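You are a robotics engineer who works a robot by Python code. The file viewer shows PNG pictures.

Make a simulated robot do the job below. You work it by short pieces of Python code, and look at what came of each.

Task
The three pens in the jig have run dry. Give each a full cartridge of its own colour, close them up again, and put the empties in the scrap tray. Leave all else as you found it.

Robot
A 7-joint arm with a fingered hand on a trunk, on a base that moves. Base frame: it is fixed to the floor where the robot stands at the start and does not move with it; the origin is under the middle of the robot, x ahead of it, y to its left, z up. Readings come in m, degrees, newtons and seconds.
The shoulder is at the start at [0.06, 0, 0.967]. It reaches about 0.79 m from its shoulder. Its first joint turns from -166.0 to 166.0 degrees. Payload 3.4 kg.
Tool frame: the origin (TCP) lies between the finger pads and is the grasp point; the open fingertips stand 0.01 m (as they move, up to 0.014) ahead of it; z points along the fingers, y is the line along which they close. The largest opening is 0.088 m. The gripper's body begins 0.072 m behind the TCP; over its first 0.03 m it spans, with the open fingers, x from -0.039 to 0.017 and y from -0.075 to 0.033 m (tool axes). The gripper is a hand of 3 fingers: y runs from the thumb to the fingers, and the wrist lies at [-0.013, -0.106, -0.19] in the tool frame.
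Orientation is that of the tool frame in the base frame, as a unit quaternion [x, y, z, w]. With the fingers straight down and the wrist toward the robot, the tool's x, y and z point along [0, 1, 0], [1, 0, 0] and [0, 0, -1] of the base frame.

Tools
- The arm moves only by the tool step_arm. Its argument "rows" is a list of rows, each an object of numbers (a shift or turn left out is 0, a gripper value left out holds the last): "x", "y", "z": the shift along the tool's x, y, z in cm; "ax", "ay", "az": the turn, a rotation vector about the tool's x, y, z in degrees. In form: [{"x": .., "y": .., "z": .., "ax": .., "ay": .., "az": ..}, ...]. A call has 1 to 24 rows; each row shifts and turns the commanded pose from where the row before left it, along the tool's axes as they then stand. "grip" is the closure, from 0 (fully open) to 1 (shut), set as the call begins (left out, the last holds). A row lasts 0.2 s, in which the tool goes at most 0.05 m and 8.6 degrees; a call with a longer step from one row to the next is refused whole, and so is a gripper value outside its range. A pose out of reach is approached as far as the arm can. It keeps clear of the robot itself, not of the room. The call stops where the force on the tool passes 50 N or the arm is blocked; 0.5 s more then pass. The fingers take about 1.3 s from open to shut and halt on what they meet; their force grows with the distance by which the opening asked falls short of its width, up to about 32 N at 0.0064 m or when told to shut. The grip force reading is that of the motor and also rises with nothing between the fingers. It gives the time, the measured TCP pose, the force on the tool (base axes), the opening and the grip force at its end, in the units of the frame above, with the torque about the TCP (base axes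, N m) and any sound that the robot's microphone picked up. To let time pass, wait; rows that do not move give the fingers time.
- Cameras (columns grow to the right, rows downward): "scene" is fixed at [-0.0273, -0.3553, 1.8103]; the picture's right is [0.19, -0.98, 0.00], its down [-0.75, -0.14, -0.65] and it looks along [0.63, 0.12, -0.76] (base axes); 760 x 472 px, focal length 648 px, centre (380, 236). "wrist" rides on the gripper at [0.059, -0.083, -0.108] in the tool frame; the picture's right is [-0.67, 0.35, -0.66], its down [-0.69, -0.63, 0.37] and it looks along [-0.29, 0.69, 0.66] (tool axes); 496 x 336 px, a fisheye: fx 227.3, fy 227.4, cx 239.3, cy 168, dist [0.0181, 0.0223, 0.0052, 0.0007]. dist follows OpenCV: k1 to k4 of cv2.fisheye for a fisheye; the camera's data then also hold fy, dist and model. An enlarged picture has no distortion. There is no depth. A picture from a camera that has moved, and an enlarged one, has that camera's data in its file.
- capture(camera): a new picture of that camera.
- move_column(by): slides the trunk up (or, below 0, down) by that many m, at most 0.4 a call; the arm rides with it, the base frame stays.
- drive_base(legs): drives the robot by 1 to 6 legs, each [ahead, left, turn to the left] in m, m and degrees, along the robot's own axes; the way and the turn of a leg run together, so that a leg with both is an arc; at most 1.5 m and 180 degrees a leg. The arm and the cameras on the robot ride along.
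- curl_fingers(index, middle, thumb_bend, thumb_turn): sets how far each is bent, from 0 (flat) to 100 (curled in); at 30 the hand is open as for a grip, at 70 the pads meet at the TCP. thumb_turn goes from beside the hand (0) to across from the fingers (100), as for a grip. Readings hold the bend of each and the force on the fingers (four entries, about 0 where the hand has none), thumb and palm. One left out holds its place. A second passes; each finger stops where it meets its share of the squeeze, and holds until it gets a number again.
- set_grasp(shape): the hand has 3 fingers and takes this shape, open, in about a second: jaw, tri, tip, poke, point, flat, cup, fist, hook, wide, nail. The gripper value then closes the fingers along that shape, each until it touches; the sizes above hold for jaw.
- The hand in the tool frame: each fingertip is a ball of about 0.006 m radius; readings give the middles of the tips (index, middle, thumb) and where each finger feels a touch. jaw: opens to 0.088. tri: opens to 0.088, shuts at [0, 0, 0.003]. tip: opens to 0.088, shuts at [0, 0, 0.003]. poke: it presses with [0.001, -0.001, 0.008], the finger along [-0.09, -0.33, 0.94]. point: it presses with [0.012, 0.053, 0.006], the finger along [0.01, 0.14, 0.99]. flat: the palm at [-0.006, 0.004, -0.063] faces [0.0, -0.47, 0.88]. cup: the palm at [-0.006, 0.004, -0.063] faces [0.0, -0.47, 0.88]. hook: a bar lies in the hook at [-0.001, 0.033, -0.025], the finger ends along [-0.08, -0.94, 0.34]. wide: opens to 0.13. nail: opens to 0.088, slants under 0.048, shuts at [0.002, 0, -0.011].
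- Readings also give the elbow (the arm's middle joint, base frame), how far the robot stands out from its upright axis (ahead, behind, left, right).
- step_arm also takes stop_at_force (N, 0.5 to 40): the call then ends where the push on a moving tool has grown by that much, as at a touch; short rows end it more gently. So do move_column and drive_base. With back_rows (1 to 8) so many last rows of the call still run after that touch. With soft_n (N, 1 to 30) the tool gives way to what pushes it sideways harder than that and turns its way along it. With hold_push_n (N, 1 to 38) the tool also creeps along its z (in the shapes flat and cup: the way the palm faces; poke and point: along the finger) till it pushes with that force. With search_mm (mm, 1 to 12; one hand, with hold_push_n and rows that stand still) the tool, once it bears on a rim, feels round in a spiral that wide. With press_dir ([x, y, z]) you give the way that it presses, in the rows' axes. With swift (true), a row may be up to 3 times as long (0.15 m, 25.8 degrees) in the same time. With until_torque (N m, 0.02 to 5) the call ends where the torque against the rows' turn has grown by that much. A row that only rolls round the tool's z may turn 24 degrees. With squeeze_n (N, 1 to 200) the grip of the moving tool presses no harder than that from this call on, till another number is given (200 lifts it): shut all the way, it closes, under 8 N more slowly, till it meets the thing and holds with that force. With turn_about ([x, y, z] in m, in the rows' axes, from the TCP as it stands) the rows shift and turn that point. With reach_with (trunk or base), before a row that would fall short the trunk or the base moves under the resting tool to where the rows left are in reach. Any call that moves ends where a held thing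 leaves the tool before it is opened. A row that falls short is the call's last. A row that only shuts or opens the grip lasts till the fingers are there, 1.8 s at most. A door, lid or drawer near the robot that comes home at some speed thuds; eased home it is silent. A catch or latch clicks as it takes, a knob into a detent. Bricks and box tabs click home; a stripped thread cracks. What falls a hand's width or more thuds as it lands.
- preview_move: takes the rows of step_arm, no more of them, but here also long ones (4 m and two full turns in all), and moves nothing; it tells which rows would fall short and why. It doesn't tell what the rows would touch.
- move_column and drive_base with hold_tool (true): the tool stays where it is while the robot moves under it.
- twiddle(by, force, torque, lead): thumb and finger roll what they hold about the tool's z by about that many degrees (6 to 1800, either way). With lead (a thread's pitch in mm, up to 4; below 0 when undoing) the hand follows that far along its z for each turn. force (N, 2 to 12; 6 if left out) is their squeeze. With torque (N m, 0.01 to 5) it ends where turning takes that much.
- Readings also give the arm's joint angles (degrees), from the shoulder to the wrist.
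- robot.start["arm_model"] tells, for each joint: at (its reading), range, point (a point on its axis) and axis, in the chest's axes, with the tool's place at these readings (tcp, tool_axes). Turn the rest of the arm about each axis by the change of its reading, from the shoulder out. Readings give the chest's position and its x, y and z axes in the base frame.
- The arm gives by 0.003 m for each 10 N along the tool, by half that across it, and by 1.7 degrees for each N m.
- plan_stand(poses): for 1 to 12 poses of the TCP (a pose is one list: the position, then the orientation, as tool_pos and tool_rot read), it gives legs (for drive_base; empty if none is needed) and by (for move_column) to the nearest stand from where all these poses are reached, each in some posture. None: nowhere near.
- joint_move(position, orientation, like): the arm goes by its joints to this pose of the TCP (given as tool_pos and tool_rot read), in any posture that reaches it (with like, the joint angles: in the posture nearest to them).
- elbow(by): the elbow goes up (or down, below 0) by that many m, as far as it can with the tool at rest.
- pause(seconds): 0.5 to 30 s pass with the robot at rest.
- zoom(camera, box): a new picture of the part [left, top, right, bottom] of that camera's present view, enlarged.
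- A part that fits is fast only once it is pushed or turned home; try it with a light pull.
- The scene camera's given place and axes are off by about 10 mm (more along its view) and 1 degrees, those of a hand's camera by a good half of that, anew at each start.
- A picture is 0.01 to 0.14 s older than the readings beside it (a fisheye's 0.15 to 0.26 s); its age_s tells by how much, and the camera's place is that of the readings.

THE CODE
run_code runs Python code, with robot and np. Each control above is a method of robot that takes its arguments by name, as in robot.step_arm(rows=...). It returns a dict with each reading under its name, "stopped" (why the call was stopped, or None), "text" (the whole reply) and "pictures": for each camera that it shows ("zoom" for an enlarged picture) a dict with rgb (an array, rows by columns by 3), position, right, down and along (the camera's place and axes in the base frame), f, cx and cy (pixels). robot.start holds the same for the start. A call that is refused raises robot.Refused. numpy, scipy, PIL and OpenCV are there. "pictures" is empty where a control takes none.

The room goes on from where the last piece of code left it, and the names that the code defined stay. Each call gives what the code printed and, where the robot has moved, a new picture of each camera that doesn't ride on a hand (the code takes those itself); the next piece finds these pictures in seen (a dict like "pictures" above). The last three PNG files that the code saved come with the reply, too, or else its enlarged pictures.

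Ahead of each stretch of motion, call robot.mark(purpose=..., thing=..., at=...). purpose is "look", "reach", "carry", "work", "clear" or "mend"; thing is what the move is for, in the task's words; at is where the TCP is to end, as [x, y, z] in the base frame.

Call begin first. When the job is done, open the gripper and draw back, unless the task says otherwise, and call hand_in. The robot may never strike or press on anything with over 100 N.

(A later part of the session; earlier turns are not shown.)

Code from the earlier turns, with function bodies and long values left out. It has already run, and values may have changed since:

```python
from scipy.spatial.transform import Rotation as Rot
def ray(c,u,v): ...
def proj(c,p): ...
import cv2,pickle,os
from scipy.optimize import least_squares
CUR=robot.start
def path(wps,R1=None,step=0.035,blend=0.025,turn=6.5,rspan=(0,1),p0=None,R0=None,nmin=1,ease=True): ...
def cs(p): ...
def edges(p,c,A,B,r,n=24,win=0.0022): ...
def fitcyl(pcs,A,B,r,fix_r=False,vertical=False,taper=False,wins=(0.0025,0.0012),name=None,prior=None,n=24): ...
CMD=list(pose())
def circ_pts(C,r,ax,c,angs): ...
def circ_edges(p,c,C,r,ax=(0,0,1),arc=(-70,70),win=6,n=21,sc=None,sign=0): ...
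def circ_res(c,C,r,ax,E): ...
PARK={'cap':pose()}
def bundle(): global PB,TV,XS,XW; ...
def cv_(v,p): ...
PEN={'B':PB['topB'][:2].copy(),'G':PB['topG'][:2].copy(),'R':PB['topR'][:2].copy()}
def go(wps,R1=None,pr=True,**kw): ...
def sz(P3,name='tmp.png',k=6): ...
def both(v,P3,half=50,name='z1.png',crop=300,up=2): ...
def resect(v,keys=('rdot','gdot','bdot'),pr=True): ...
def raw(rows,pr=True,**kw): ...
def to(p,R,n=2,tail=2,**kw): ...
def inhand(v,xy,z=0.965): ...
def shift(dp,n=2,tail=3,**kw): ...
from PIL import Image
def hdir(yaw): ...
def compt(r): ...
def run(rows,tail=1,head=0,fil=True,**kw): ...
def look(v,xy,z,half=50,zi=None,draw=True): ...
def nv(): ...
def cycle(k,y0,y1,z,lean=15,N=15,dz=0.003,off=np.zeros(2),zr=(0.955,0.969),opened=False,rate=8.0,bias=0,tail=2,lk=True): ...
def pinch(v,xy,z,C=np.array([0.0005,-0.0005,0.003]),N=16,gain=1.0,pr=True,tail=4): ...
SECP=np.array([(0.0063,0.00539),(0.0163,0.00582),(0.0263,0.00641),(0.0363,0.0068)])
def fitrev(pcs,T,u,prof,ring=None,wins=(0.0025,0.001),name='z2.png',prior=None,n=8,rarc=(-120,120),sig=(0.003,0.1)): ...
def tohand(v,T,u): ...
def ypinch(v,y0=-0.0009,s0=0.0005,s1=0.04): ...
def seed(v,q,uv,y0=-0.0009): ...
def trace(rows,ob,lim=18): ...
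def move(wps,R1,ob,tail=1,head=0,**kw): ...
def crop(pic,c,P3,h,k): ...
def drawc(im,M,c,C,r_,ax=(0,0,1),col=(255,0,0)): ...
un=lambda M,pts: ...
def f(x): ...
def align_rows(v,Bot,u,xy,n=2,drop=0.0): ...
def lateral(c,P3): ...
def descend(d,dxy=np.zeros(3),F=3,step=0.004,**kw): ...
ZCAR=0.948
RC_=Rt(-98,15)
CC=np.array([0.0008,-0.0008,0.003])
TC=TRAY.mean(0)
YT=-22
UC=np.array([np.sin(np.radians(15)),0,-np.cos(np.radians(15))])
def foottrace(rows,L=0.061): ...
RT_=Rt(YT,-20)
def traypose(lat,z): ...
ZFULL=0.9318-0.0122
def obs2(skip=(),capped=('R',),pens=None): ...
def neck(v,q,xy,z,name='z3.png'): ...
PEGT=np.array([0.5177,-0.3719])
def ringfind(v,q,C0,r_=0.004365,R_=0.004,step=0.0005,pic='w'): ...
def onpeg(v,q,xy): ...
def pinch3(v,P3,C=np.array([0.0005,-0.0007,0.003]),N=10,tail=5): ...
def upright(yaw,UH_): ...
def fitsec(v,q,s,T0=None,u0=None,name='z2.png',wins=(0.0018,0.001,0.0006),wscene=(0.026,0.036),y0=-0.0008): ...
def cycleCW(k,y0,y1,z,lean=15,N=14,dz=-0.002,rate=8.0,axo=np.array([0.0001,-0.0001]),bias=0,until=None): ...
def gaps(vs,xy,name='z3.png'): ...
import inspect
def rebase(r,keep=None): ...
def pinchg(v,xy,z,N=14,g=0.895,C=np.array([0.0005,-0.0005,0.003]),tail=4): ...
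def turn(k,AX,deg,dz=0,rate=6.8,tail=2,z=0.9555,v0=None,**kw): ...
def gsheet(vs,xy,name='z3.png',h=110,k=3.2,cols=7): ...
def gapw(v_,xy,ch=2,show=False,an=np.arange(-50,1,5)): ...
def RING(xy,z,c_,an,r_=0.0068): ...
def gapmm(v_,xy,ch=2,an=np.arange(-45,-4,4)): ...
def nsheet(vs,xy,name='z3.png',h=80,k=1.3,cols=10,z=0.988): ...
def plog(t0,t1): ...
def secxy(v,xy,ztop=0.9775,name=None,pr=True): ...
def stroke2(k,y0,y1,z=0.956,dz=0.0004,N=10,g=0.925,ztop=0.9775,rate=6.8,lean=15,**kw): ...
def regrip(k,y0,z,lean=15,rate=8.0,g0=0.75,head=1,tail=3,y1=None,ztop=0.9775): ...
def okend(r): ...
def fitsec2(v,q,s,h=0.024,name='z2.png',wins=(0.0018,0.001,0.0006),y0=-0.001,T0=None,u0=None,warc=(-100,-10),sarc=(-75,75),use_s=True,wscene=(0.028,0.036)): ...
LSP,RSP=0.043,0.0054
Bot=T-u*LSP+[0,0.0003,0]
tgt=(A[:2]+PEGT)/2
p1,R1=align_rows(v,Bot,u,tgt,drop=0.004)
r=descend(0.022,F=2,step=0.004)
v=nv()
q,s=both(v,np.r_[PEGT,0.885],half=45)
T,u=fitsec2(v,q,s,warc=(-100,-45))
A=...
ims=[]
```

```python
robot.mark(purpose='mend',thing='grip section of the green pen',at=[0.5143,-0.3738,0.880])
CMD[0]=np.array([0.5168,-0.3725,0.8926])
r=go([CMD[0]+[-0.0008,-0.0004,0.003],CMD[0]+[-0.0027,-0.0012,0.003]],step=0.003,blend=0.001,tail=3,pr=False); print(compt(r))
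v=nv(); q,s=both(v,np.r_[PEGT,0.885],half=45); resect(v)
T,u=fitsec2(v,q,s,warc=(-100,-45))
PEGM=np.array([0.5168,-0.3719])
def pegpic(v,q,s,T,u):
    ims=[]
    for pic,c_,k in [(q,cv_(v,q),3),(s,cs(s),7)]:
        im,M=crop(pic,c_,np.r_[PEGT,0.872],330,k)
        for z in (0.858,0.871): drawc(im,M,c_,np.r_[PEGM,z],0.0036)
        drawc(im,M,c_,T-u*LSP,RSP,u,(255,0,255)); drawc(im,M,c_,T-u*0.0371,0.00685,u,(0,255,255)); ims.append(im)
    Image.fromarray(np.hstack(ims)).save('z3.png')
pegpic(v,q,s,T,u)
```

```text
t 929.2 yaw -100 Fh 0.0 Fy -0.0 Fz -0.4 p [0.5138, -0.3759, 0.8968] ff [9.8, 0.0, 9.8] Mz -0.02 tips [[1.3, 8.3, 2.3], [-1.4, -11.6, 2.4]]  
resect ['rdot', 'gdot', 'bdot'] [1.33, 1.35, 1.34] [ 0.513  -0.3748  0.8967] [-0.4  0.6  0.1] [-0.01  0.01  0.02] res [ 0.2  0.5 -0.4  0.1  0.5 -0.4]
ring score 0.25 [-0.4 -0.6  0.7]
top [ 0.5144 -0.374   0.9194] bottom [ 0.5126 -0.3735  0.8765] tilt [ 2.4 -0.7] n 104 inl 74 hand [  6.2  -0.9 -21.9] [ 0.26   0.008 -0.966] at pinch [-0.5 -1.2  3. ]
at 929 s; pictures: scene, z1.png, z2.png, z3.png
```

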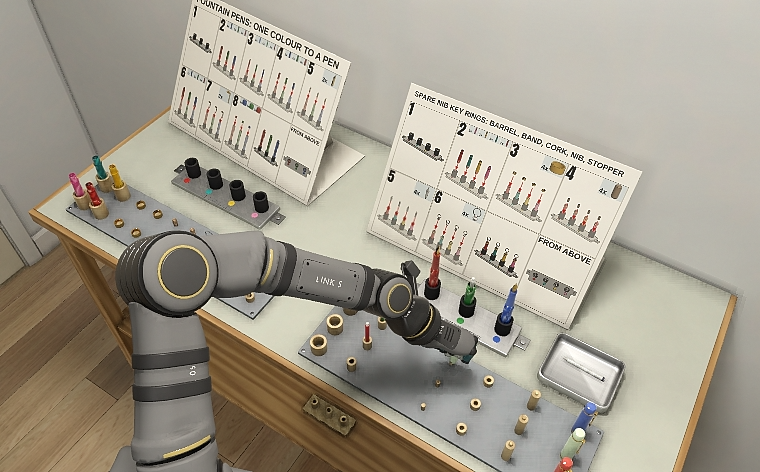

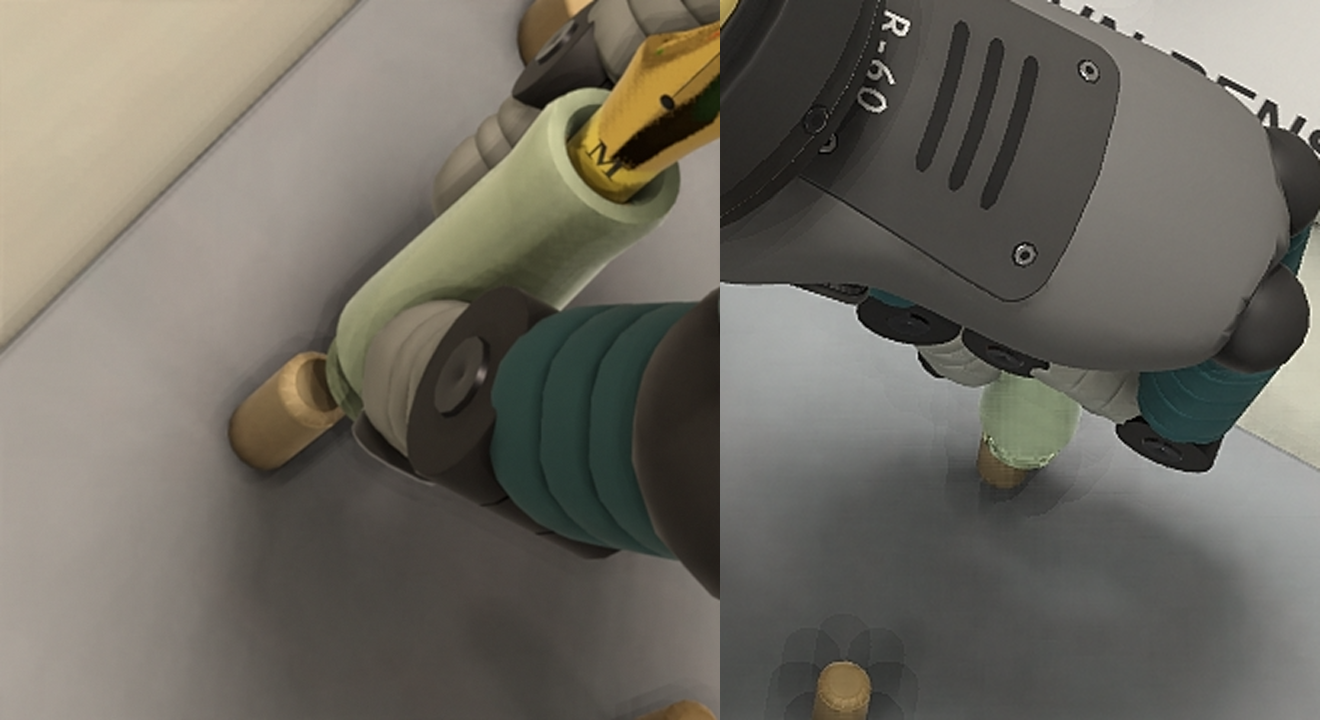

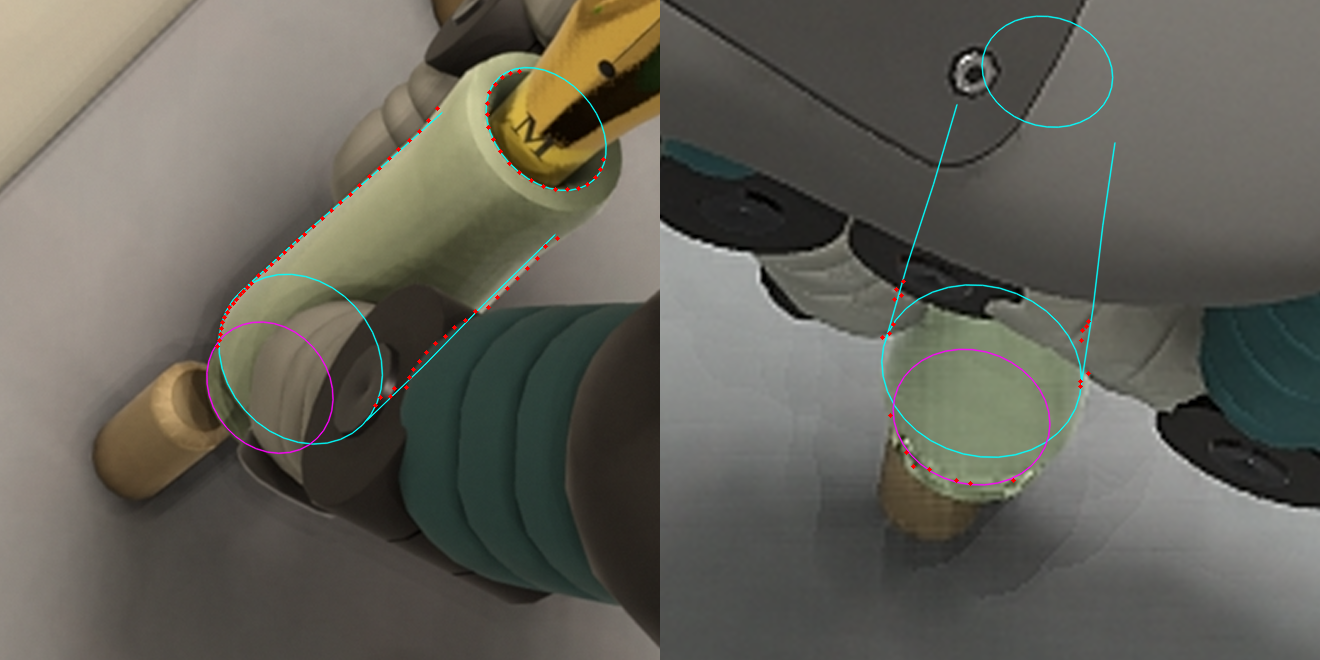

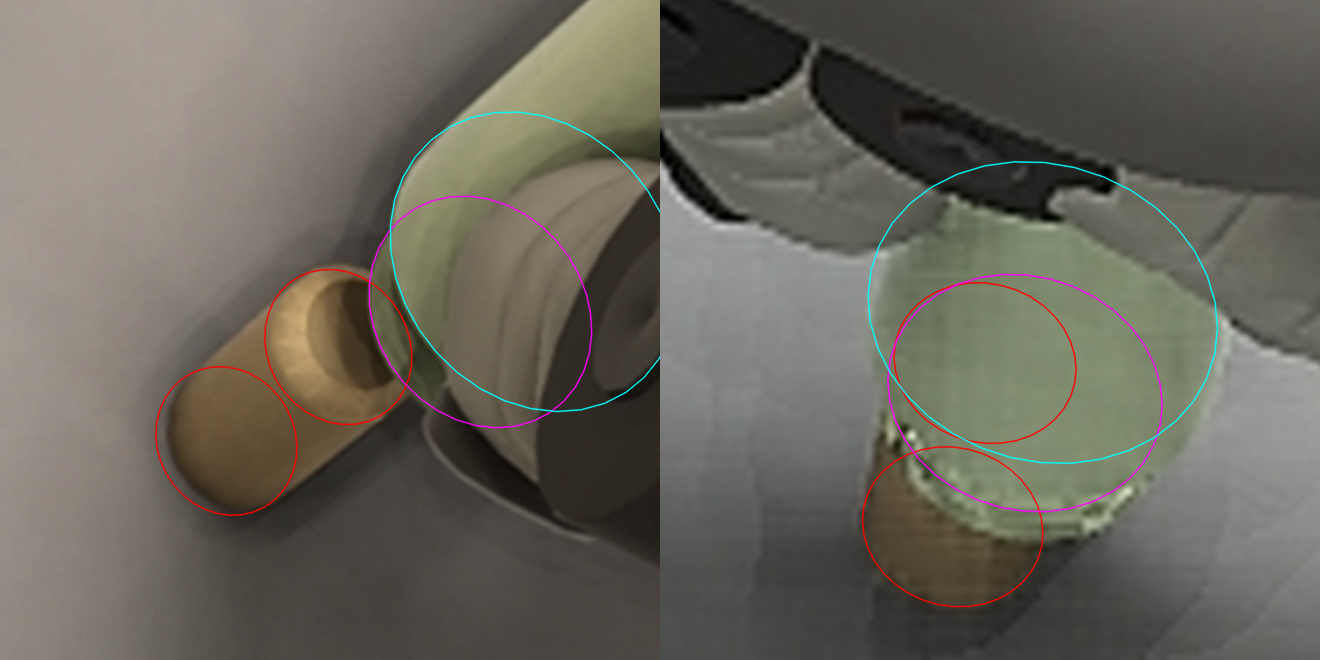

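```python
CMD[0]=np.array([0.5132,-0.3748,0.8965])
Bot=T-u*LSP+[-0.0003,-0.0002,0]
p1,R1=align_rows(v,Bot,u,PEGM,drop=0.0015); print(np.round((p1-CMD[0])*1000,1))
r=to(p1,R1,n=4,tail=3,pr=False); print(compt(r))
v=nv(); q,s=both(v,np.r_[PEGT,0.885],half=45); resect(v)
T,u=fitsec2(v,q,s,warc=(-100,-45)); pegpic(v,q,s,T,u)
```

```text
[ 3.6  2.  -1.5]
t 930.6 yaw -100 Fh 0.1 Fy -0.0 Fz 0.5 p [0.5177, -0.3731, 0.894] ff [9.9, 0.0, 10.0] Mz -0.02 tips [[1.3, 8.3, 2.3], [0.2, -11.3, 2.0]]  
resect ['rdot', 'gdot', 'bdot'] [1.37, 1.36, 1.35] [ 0.5173 -0.3724  0.8936] [ 0.2  0.4 -1.2] [-0.    0.03  0.04] res [ 0.8  0.1 -0.7  0.3 -0.4 -0.1]
ring score 0.25 [-0.9 -0.7  1. ]
top [ 0.5181 -0.3719  0.9164] bottom [ 0.5182 -0.3712  0.8734] tilt [-0.1 -0.8] n 101 inl 73 hand [  6.6  -0.4 -21.8] [ 0.262  0.025 -0.965] at pinch [-0.1 -1.   3. ]
at 931 s; pictures: scene, z1.png, z2.png, z3.png
```

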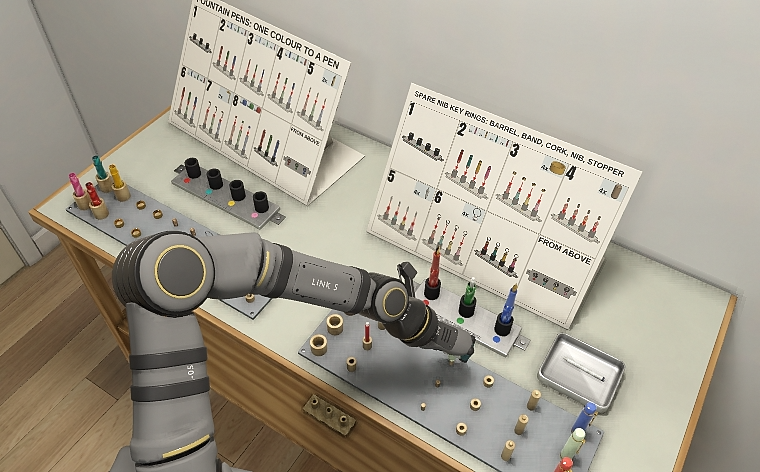

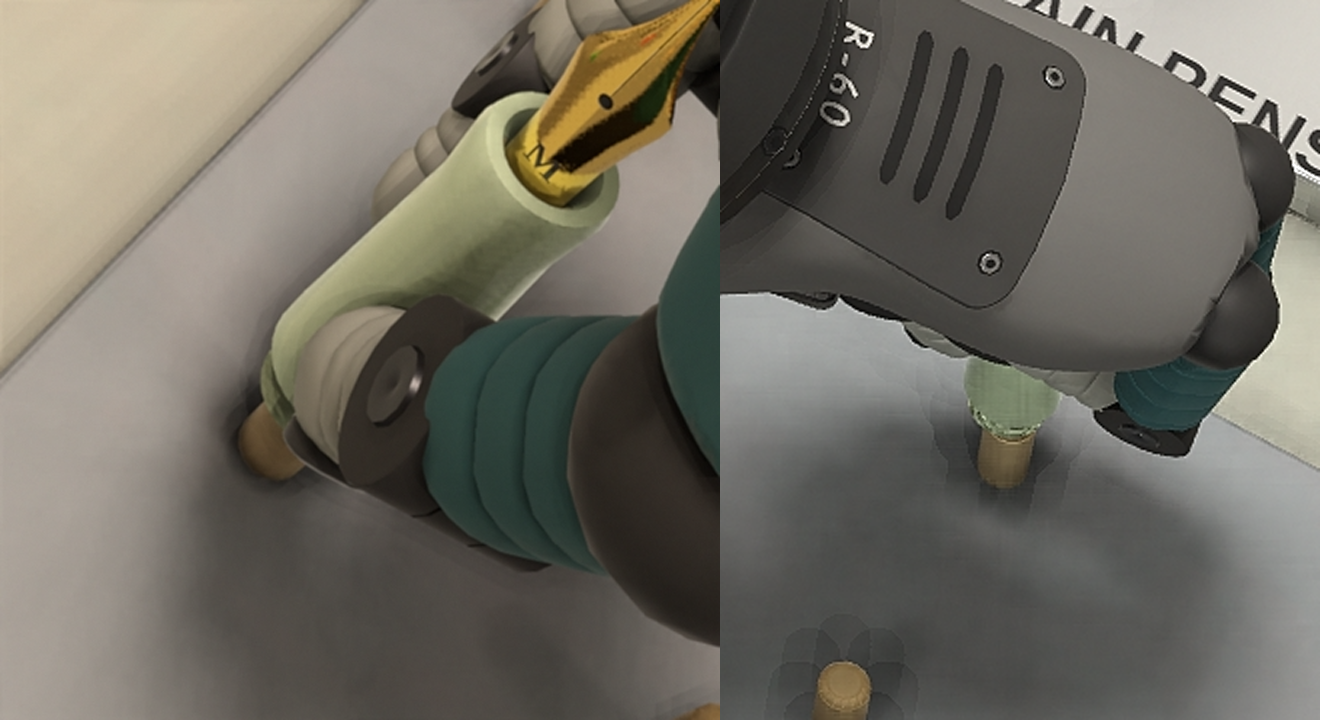

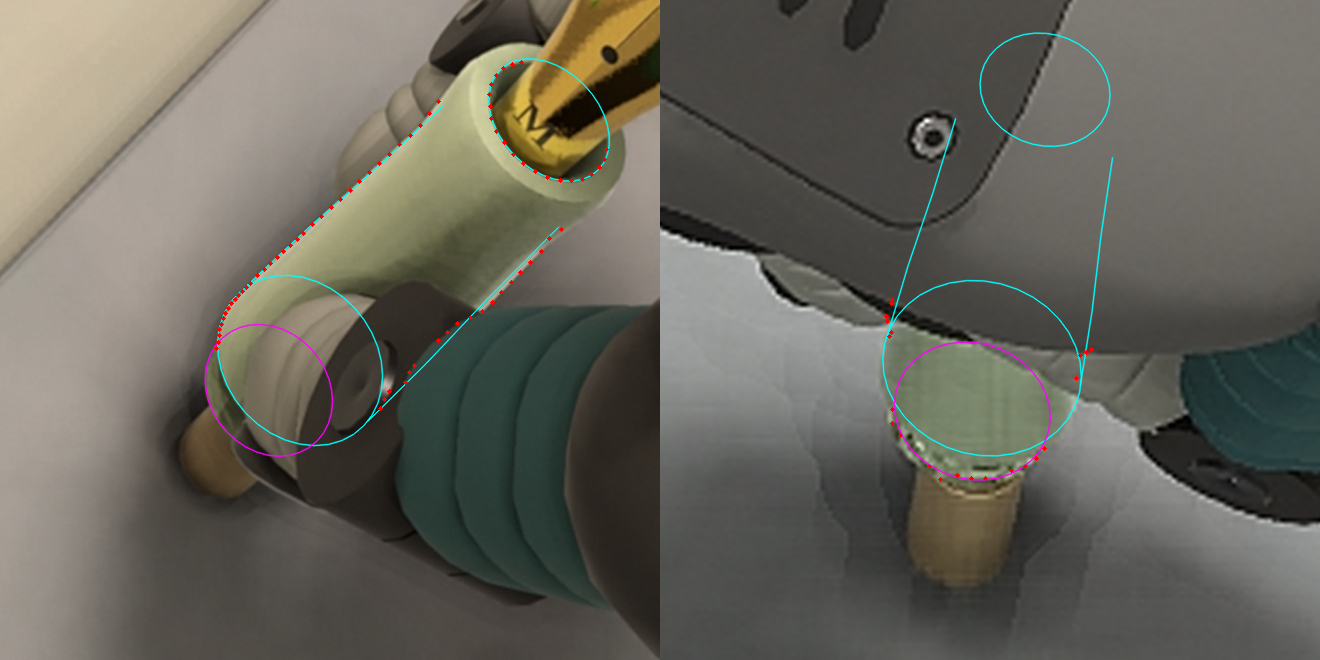

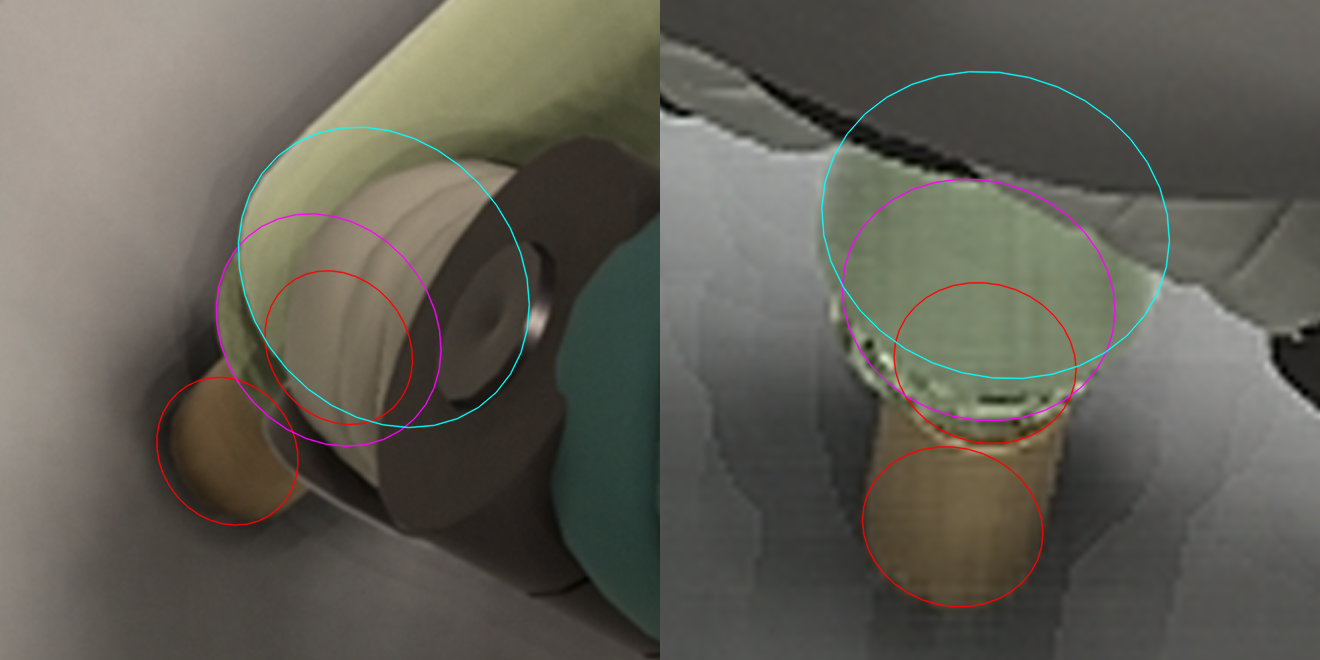

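```python
r=shift([-0.0009,-0.0007,0.0003],n=1,tail=2,pr=False); print(compt(r))
r=descend(0.019,F=2.5,step=0.003)
v=nv(); q,s=both(v,np.r_[PEGT,0.88],half=45); resect(v)
```

```text
t 931.3 yaw -100 Fh -0.3 Fy -0.0 Fz -0.6 p [0.5162, -0.374, 0.8947] ff [9.7, 0.0, 9.7] Mz 0.0 tips [[1.3, 8.3, 2.3], [0.2, -11.3, 2.0]]  
t 933.4 yaw -100 Fh 0.4 Fy 0.2 Fz 1.2 p [0.5161, -0.3735, 0.8793] ff [9.1, 0.1, 9.7] Mz 0.02 tips [[1.3, 8.3, 2.3], [0.6, -10.3, 2.1]]  stopped in row 7: the force on the tool changed by as much as was asked; the commanded pose now lies on the row's line, as far along as the tool got
resect ['rdot', 'gdot', 'bdot'] [1.35, 1.35, 1.35] [ 0.5161 -0.3734  0.8791] [ 0.2  0.3 -0.5] [-0.01  0.01  0.03] res [ 0.4  0.2 -0.5  0.2  0.  -0.3]
at 933 s; pictures: scene, z1.png
```

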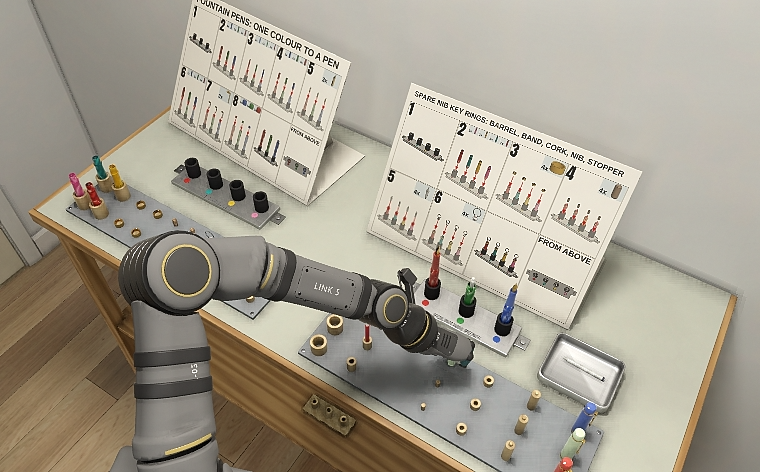

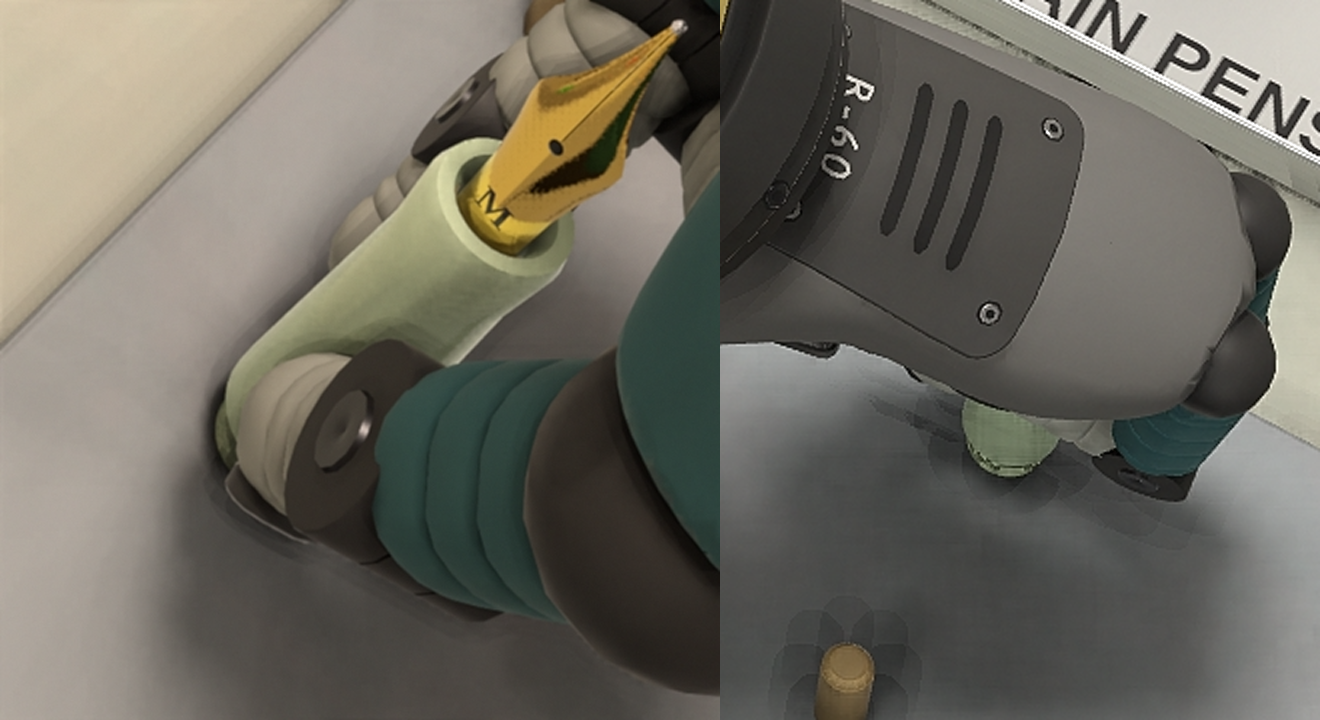

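```python
PARK['secG']=(TV[v][0].copy(),TV[v][1]); CMD[0]=np.array([0.5160,-0.3735,0.8790])
pC=np.r_[PEN['G'],ZCAR]-RC_.apply(CC); ob=obs2(skip=('G','sec'),capped=())
robot.mark(purpose='reach',thing='empty cartridge of the green pen',at=pC.round(4).tolist())
r=move([CMD[0]+[0,0,0.072],pC+[-0.025,0.003,0.026],pC],RC_,ob,head=2,tail=4,grip=0.75,blend=[0.018,0.02],step=0.025)
v=nv(); q,s=look(v,PEN['G'],0.948,zi=ZCAR,draw=False,half=45)
Cn=neck(v,q,PEN['G'],0.9595); print(np.round((Cn[:2]-PEN['G'])*1000,1))
```

```text
rows 9 {'B': 17, 'R': 15} every row is in reach
t 937.4 yaw -98 Fh 0.1 Fy -0.2 Fz 0.1 p [0.621, -0.3843, 0.9513] ff [0.1, 0.0, 0.0] Mz -0.01 tips [[0.1, 16.5, 4.1], [0.2, -16.3, 1.9]]  
   reading-cmd [-2.1  0.7  0.6] [-0.12 -0.2   0.01]
resect ['rdot', 'gdot', 'bdot'] [1.24, 1.31, 1.2] [ 0.6225 -0.3842  0.9511] [ 0.4  0.8 -0.2] [ 0.01 -0.01 -0.07] res [-1.2 -0.5 -0.1  0.   1.1  1. ]
v211 TV-CMD [-0.1  0.7  0.3] inhand [ 1.27 -0.09  3.57]
mouth [ 0.6247 -0.3845  0.9595] 0.65
[-0.  -0.1]
at 937 s; pictures: scene, z1.png, z3.png
```

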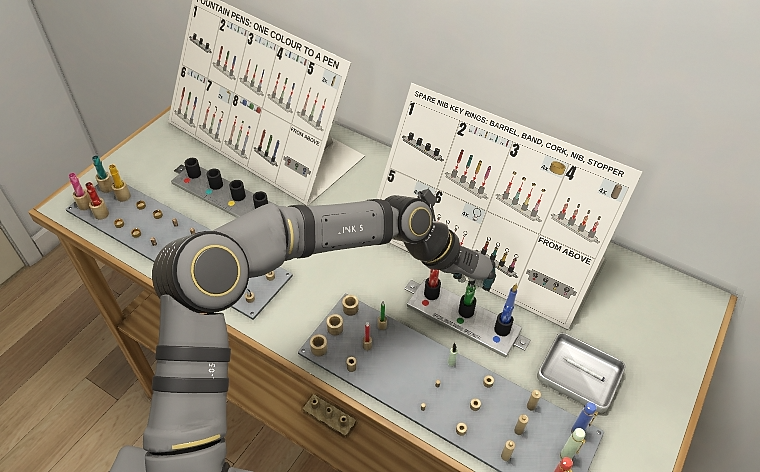

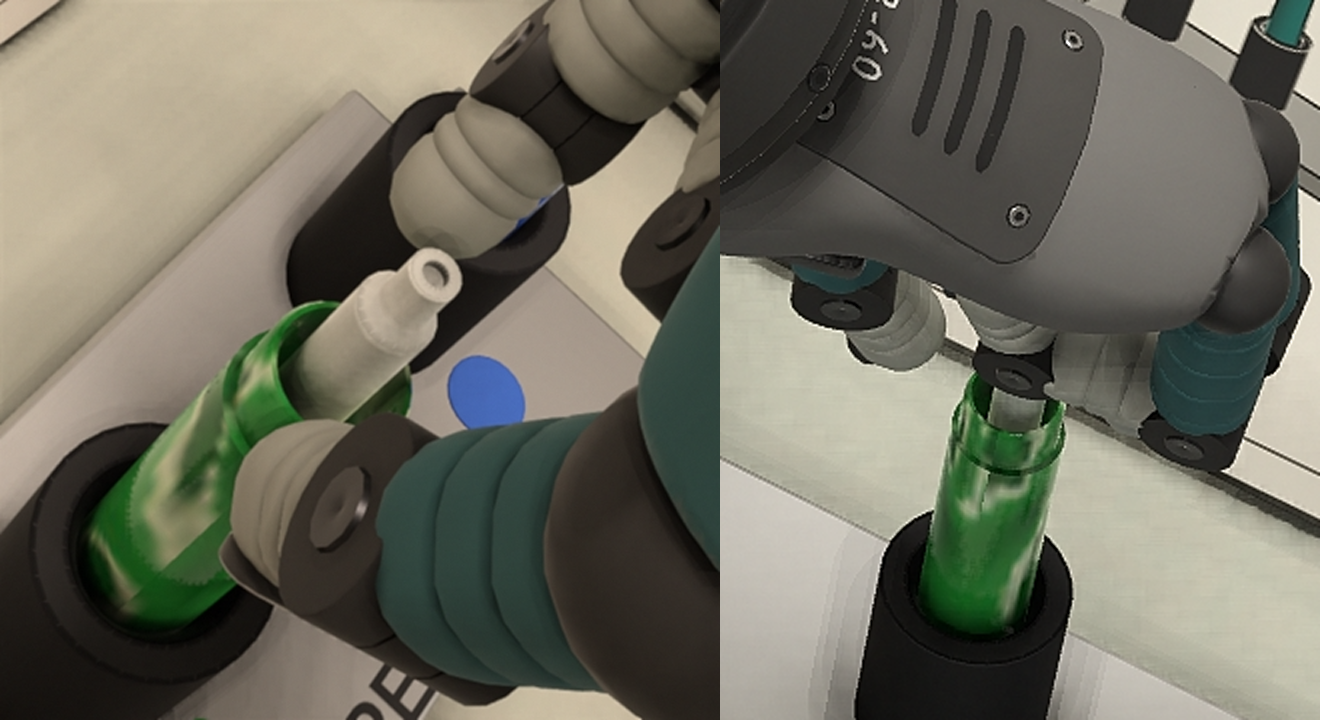

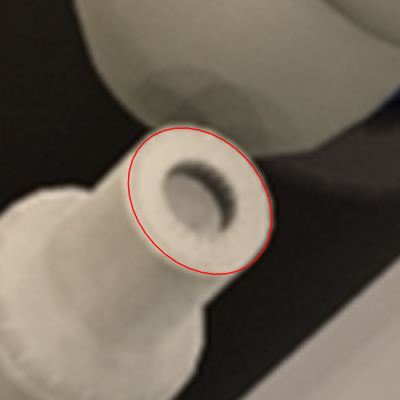

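```python
r=shift([0.0002,-0.0004,-0.0003],n=1,tail=6,pr=False,grip=1.0,squeeze_n=6); print(compt(r),r['finger_gap'])
assert r['finger forces'][0]>2 and r['finger forces'][4]>2
robot.mark(purpose='carry',thing='empty cartridge of the green pen',at=(traypose(-0.004,0.910)-[0,0,0.034]).round(4).tolist())
r=go([CMD[0]+[0,0,0.068]],step=0.012,tail=1,pr=False); print(compt(r))
v=nv(); q,s=both(v,np.r_[PEN['G'],0.985],half=60); resect(v)
```

```text
t 939.8 yaw -98 Fh 0.1 Fy 1.1 Fz 0.1 p [0.6227, -0.3861, 0.9508] ff [5.9, 0.0, 5.3] Mz 0.01 tips [[1.3, 5.5, 4.3], [-0.2, -10.0, 1.3]]   0.0033
t 941.6 yaw -98 Fh -0.2 Fy 0.2 Fz 0.3 p [0.6235, -0.3856, 1.0185] ff [5.8, 0.0, 5.7] Mz 0.02 tips [[1.3, 5.5, 4.3], [0.5, -10.2, 1.8]]  
resect ['rdot', 'gdot', 'bdot'] [1.27, 1.32, 1.29] [ 0.624  -0.3846  1.0182] [ 0.7  1.1 -0.7] [ 0.04 -0.03 -0.01] res [ 0.  -0.4 -0.6  0.7 -0.3  0.4]
at 942 s; pictures: scene, z1.png
```

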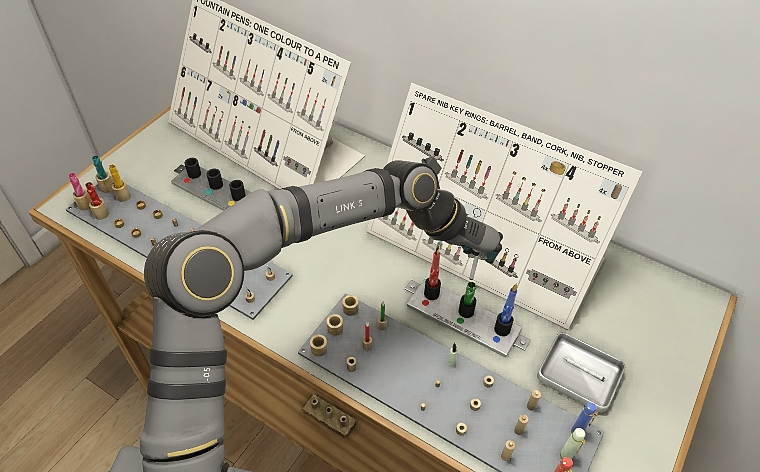

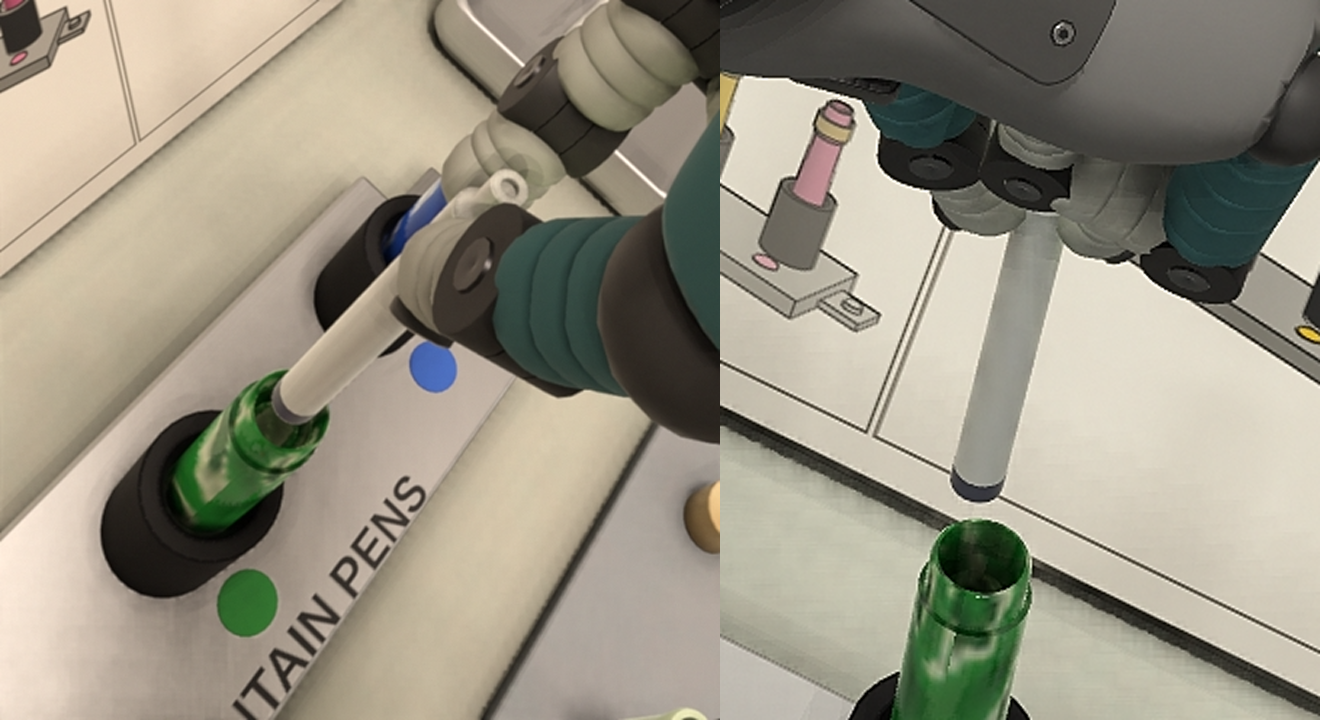

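```python
st=sz(np.r_[TC[:2],0.855],'z1.png'); c_=cs(st); im=st['rgb'].copy()
for lat in (0.010,-0.004,-0.018):
    a_=np.r_[(TC+0.022*hdir(YT)+lat*hdir(YT-90))[:2],0.853]; b_=a_-0.06*hdir(YT)
    cv2.line(im,tuple(np.round(proj(c_,a_)).astype(int).tolist()),tuple(np.round(proj(c_,b_)).astype(int).tolist()),(255,0,0),1)
Image.fromarray(im).save('z1.png')
def rodtrace(rows,ob,L=0.062,U=None,C=None,rr=0.004):
    U=UC if U is None else U; C=CC if C is None else C
    p,R=CMD[0].copy(),CMD[1]; worst={}
    for w in rows:
        p=p+R.apply([w.get(k,0)/100 for k in 'xyz']); R=R*Rot.from_rotvec([w.get(k,0) for k in('ax','ay','az')],degrees=True)
        for t in np.linspace(0,L,5):
            Q=p+R.apply(C-U*t)
            for n,(xy,top,rad) in ob.items():
                d=np.hypot(max(np.linalg.norm(Q[:2]-xy)-rad,0),max(Q[2]-top,0))-rr; worst[n]=min(worst.get(n,9),d)
    return {k:round(d*1000) for k,d in worst.items() if d<0.04}
ob=obs2(skip=(),capped=(),pens={'G':0.9395}); pT=traypose(-0.004,0.910); print(pT)
wps=[CMD[0]+[-0.05,-0.025,0.006],np.r_[pT[:2]+[0.003,0.035],1.0],pT]
rows=path(wps,RT_,p0=CMD[0],R0=CMD[1],rspan=(0.1,0.85),blend=[0.03,0.035],step=0.028)
print(len(rows),trace(rows,ob),rodtrace(rows,ob),robot.preview_move(rows=rows)['text'].split('\n')[0]); print(foottrace(rows))
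```

```text
[ 0.5489 -0.5642  0.9131]
18 {} {'B': 23, 'G': 11} every row is in reach
[(211.0, -6.0, 0.956), (199.0, -16.0, 0.957), (185.0, -27.0, 0.959), (168.0, -34.0, 0.959), (150.0, -37.0, 0.957), (132.0, -36.0, 0.955), (114.0, -34.0, 0.952), (96.0, -32.0, 0.95), (78.0, -29.0, 0.948), (60.0, -25.0, 0.945), (43.0, -22.0, 0.94), (29.0, -18.0, 0.932), (17.0, -15.0, 0.921), (8.0, -11.0, 0.908), (1.0, -8.0, 0.895), (-5.0, -6.0, 0.881), (-10.0, -5.0, 0.866), (-13.0, -4.0, 0.86)]
at 942 s; pictures: scene, z1.png
```

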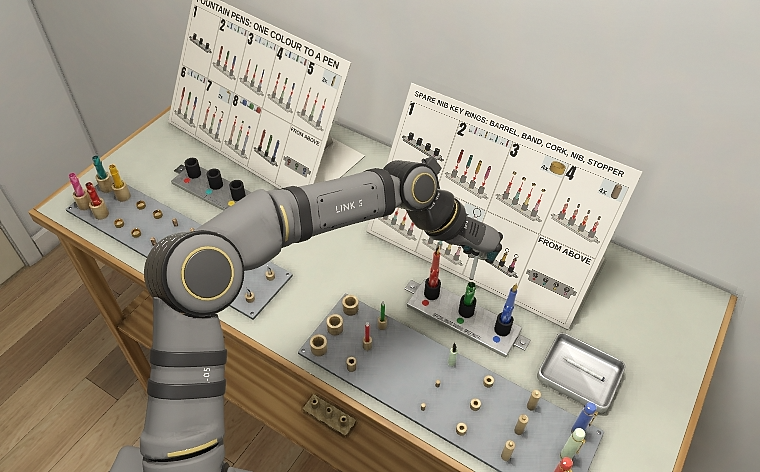

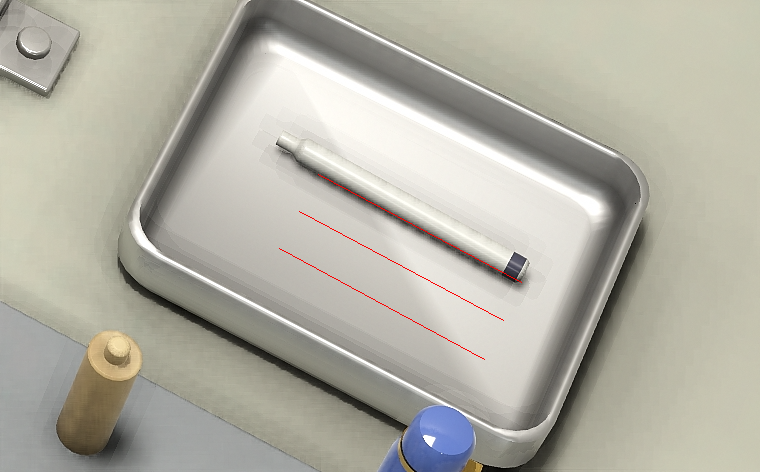

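```python
r=run(rows,tail=1)
v=nv(); q,s=both(v,np.r_[pT[:2],0.88],half=60)
```

```text
t 945.6 yaw -22 Fh -0.4 Fy -0.5 Fz 0.4 p [0.5479, -0.5653, 0.9142] ff [5.6, 0.0, 5.7] Mz 0.01 tips [[1.3, 5.5, 4.3], [2.4, -10.3, 2.0]]  
   reading-cmd [-1.  -1.1  1.1] [ 0.03  0.15 -0.13]
at 946 s; pictures: scene, z1.png
```

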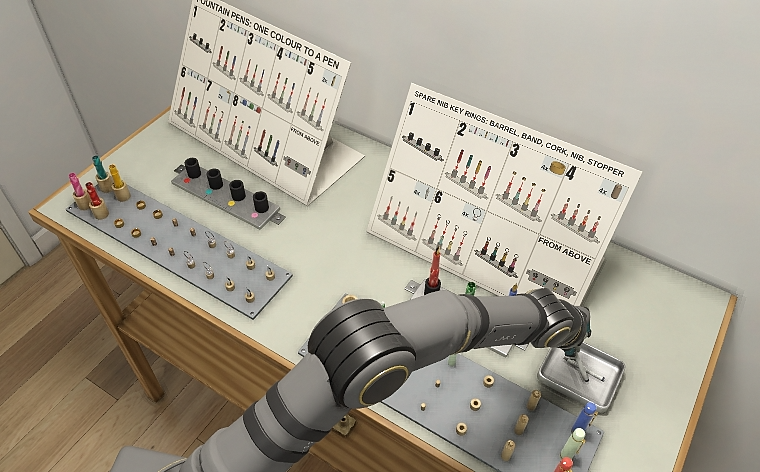

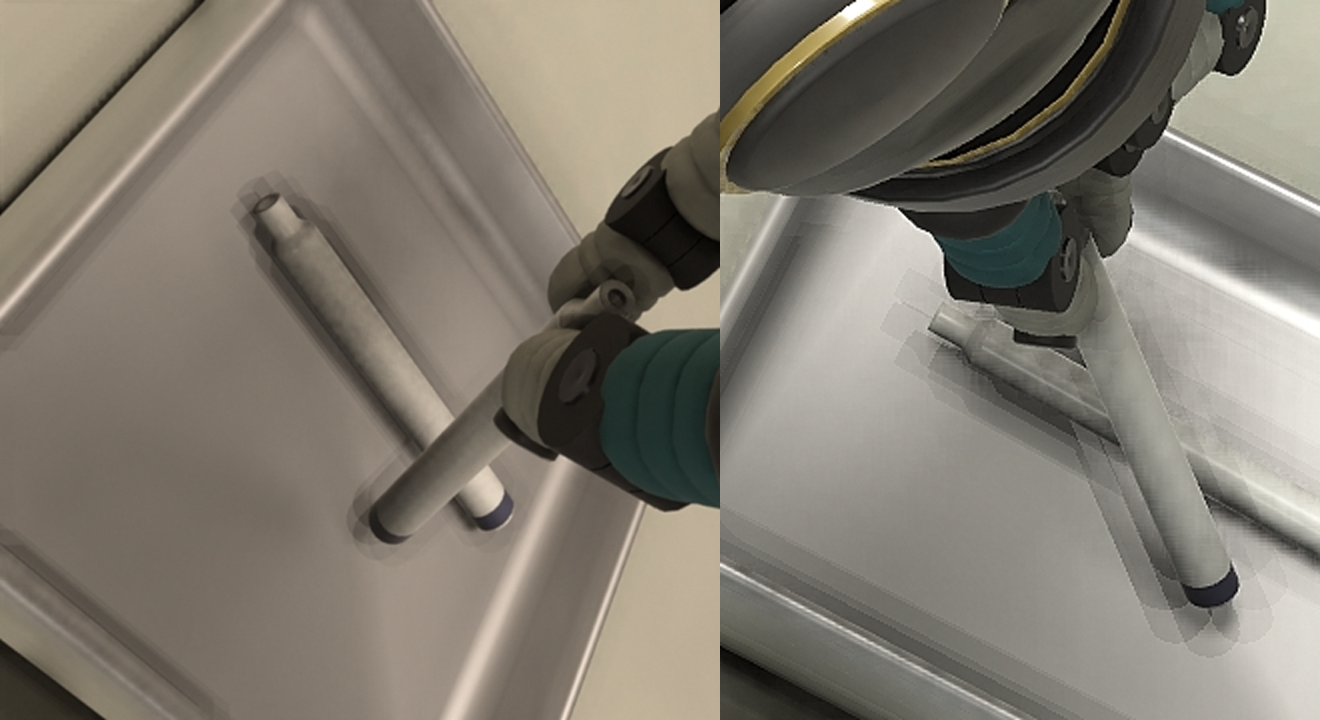

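```python
r=descend(0.036,F=3,step=0.006,squeeze_n=3.5)
r=raw([{}]*2,pr=False,grip=0.76); print(compt(r))
v=nv(); q,s=both(v,np.r_[pT[:2],0.865],half=70)
pF=np.r_[PB['cartG'][:2],ZFULL]-RC_.apply(CC); ob=obs2(skip=('cartG',),capped=(),pens={'G':0.9395})
wps=[CMD[0]+[-0.005,0.005,0.085],[0.525,-0.44,1.0],np.r_[pF[:2]+[-0.008,-0.03],0.985],pF+[0,0,0.03],pF]
rows=path(wps,RC_,p0=CMD[0],R0=CMD[1],rspan=(0.1,0.75),blend=[0.03,0.04,0.03,0.015],step=0.034)
print(len(rows),trace(rows,ob),robot.preview_move(rows=rows)['text'].split('\n')[0])
```

```text
t 947.5 yaw -22 Fh -0.4 Fy 0.1 Fz -0.6 p [0.549, -0.5651, 0.8784] ff [5.0, 0.0, 5.0] Mz 0.01 tips [[0.3, 3.4, 3.0], [1.0, -11.8, 3.5]]  
t 949.0 yaw -22 Fh -0.0 Fy 0.1 Fz -0.0 p [0.5488, -0.5651, 0.878] ff [0.0, 0.0, 0.0] Mz -0.02 tips [[0.1, 16.3, 2.7], [-0.3, -17.8, 1.6]]  
21 {'cartR': 32} every row is in reach
at 949 s; pictures: scene, z1.png
```

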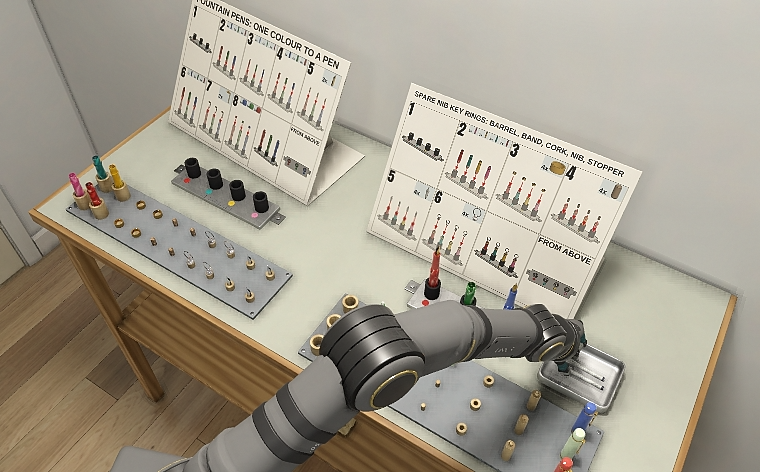

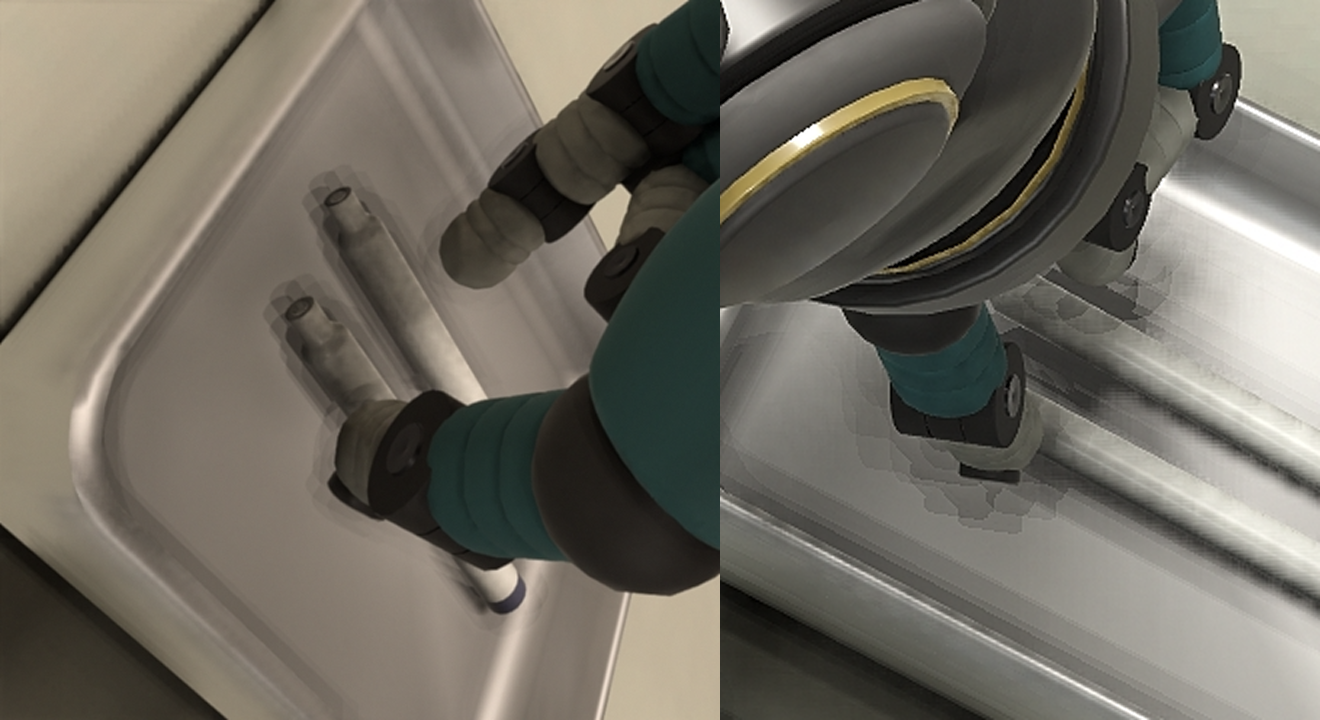

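```python
robot.mark(purpose='reach',thing='full green cartridge',at=pF.round(4).tolist())
r=run(rows,tail=3,grip=0.75)
v=nv(); q,s=both(v,np.r_[PB['cartG'][:2],0.915],half=45); resect(v)
print(inhand(v,PB['cartG'][:2],ZFULL), np.round((TV[v][0]-CMD[0])*1000,1))
Cn=neck(v,q,PB['cartG'][:2],0.9318); print(np.round((Cn-PB['cartG'])*1000,1), inhand(v,Cn[:2],ZFULL))
```

```text
t 953.8 yaw -98 Fh -0.1 Fy 0.1 Fz -0.2 p [0.5613, -0.2438, 0.9209] ff [0.0, 0.1, 0.0] Mz -0.02 tips [[0.1, 16.3, 2.7], [0.1, -17.2, 2.2]]  
   reading-cmd [-1.1  0.8 -1.4] [ 0.   -0.09  0.02]
resect ['rdot', 'gdot', 'bdot'] [1.35, 1.37, 1.35] [ 0.5625 -0.243   0.9205] [ 0.4  1.3 -0.8] [0.02 0.01 0.02] res [-0.8  0.9 -0.2  0.2  0.5 -0.4]
[1.36 0.8  1.31] [ 0.3  1.4 -1.5]
mouth [ 0.5641 -0.2446  0.9318] 0.69
[ 0.1 -0.6  0. ] [1.5  1.37 1.34]
at 954 s; pictures: scene, z1.png, z3.png
```

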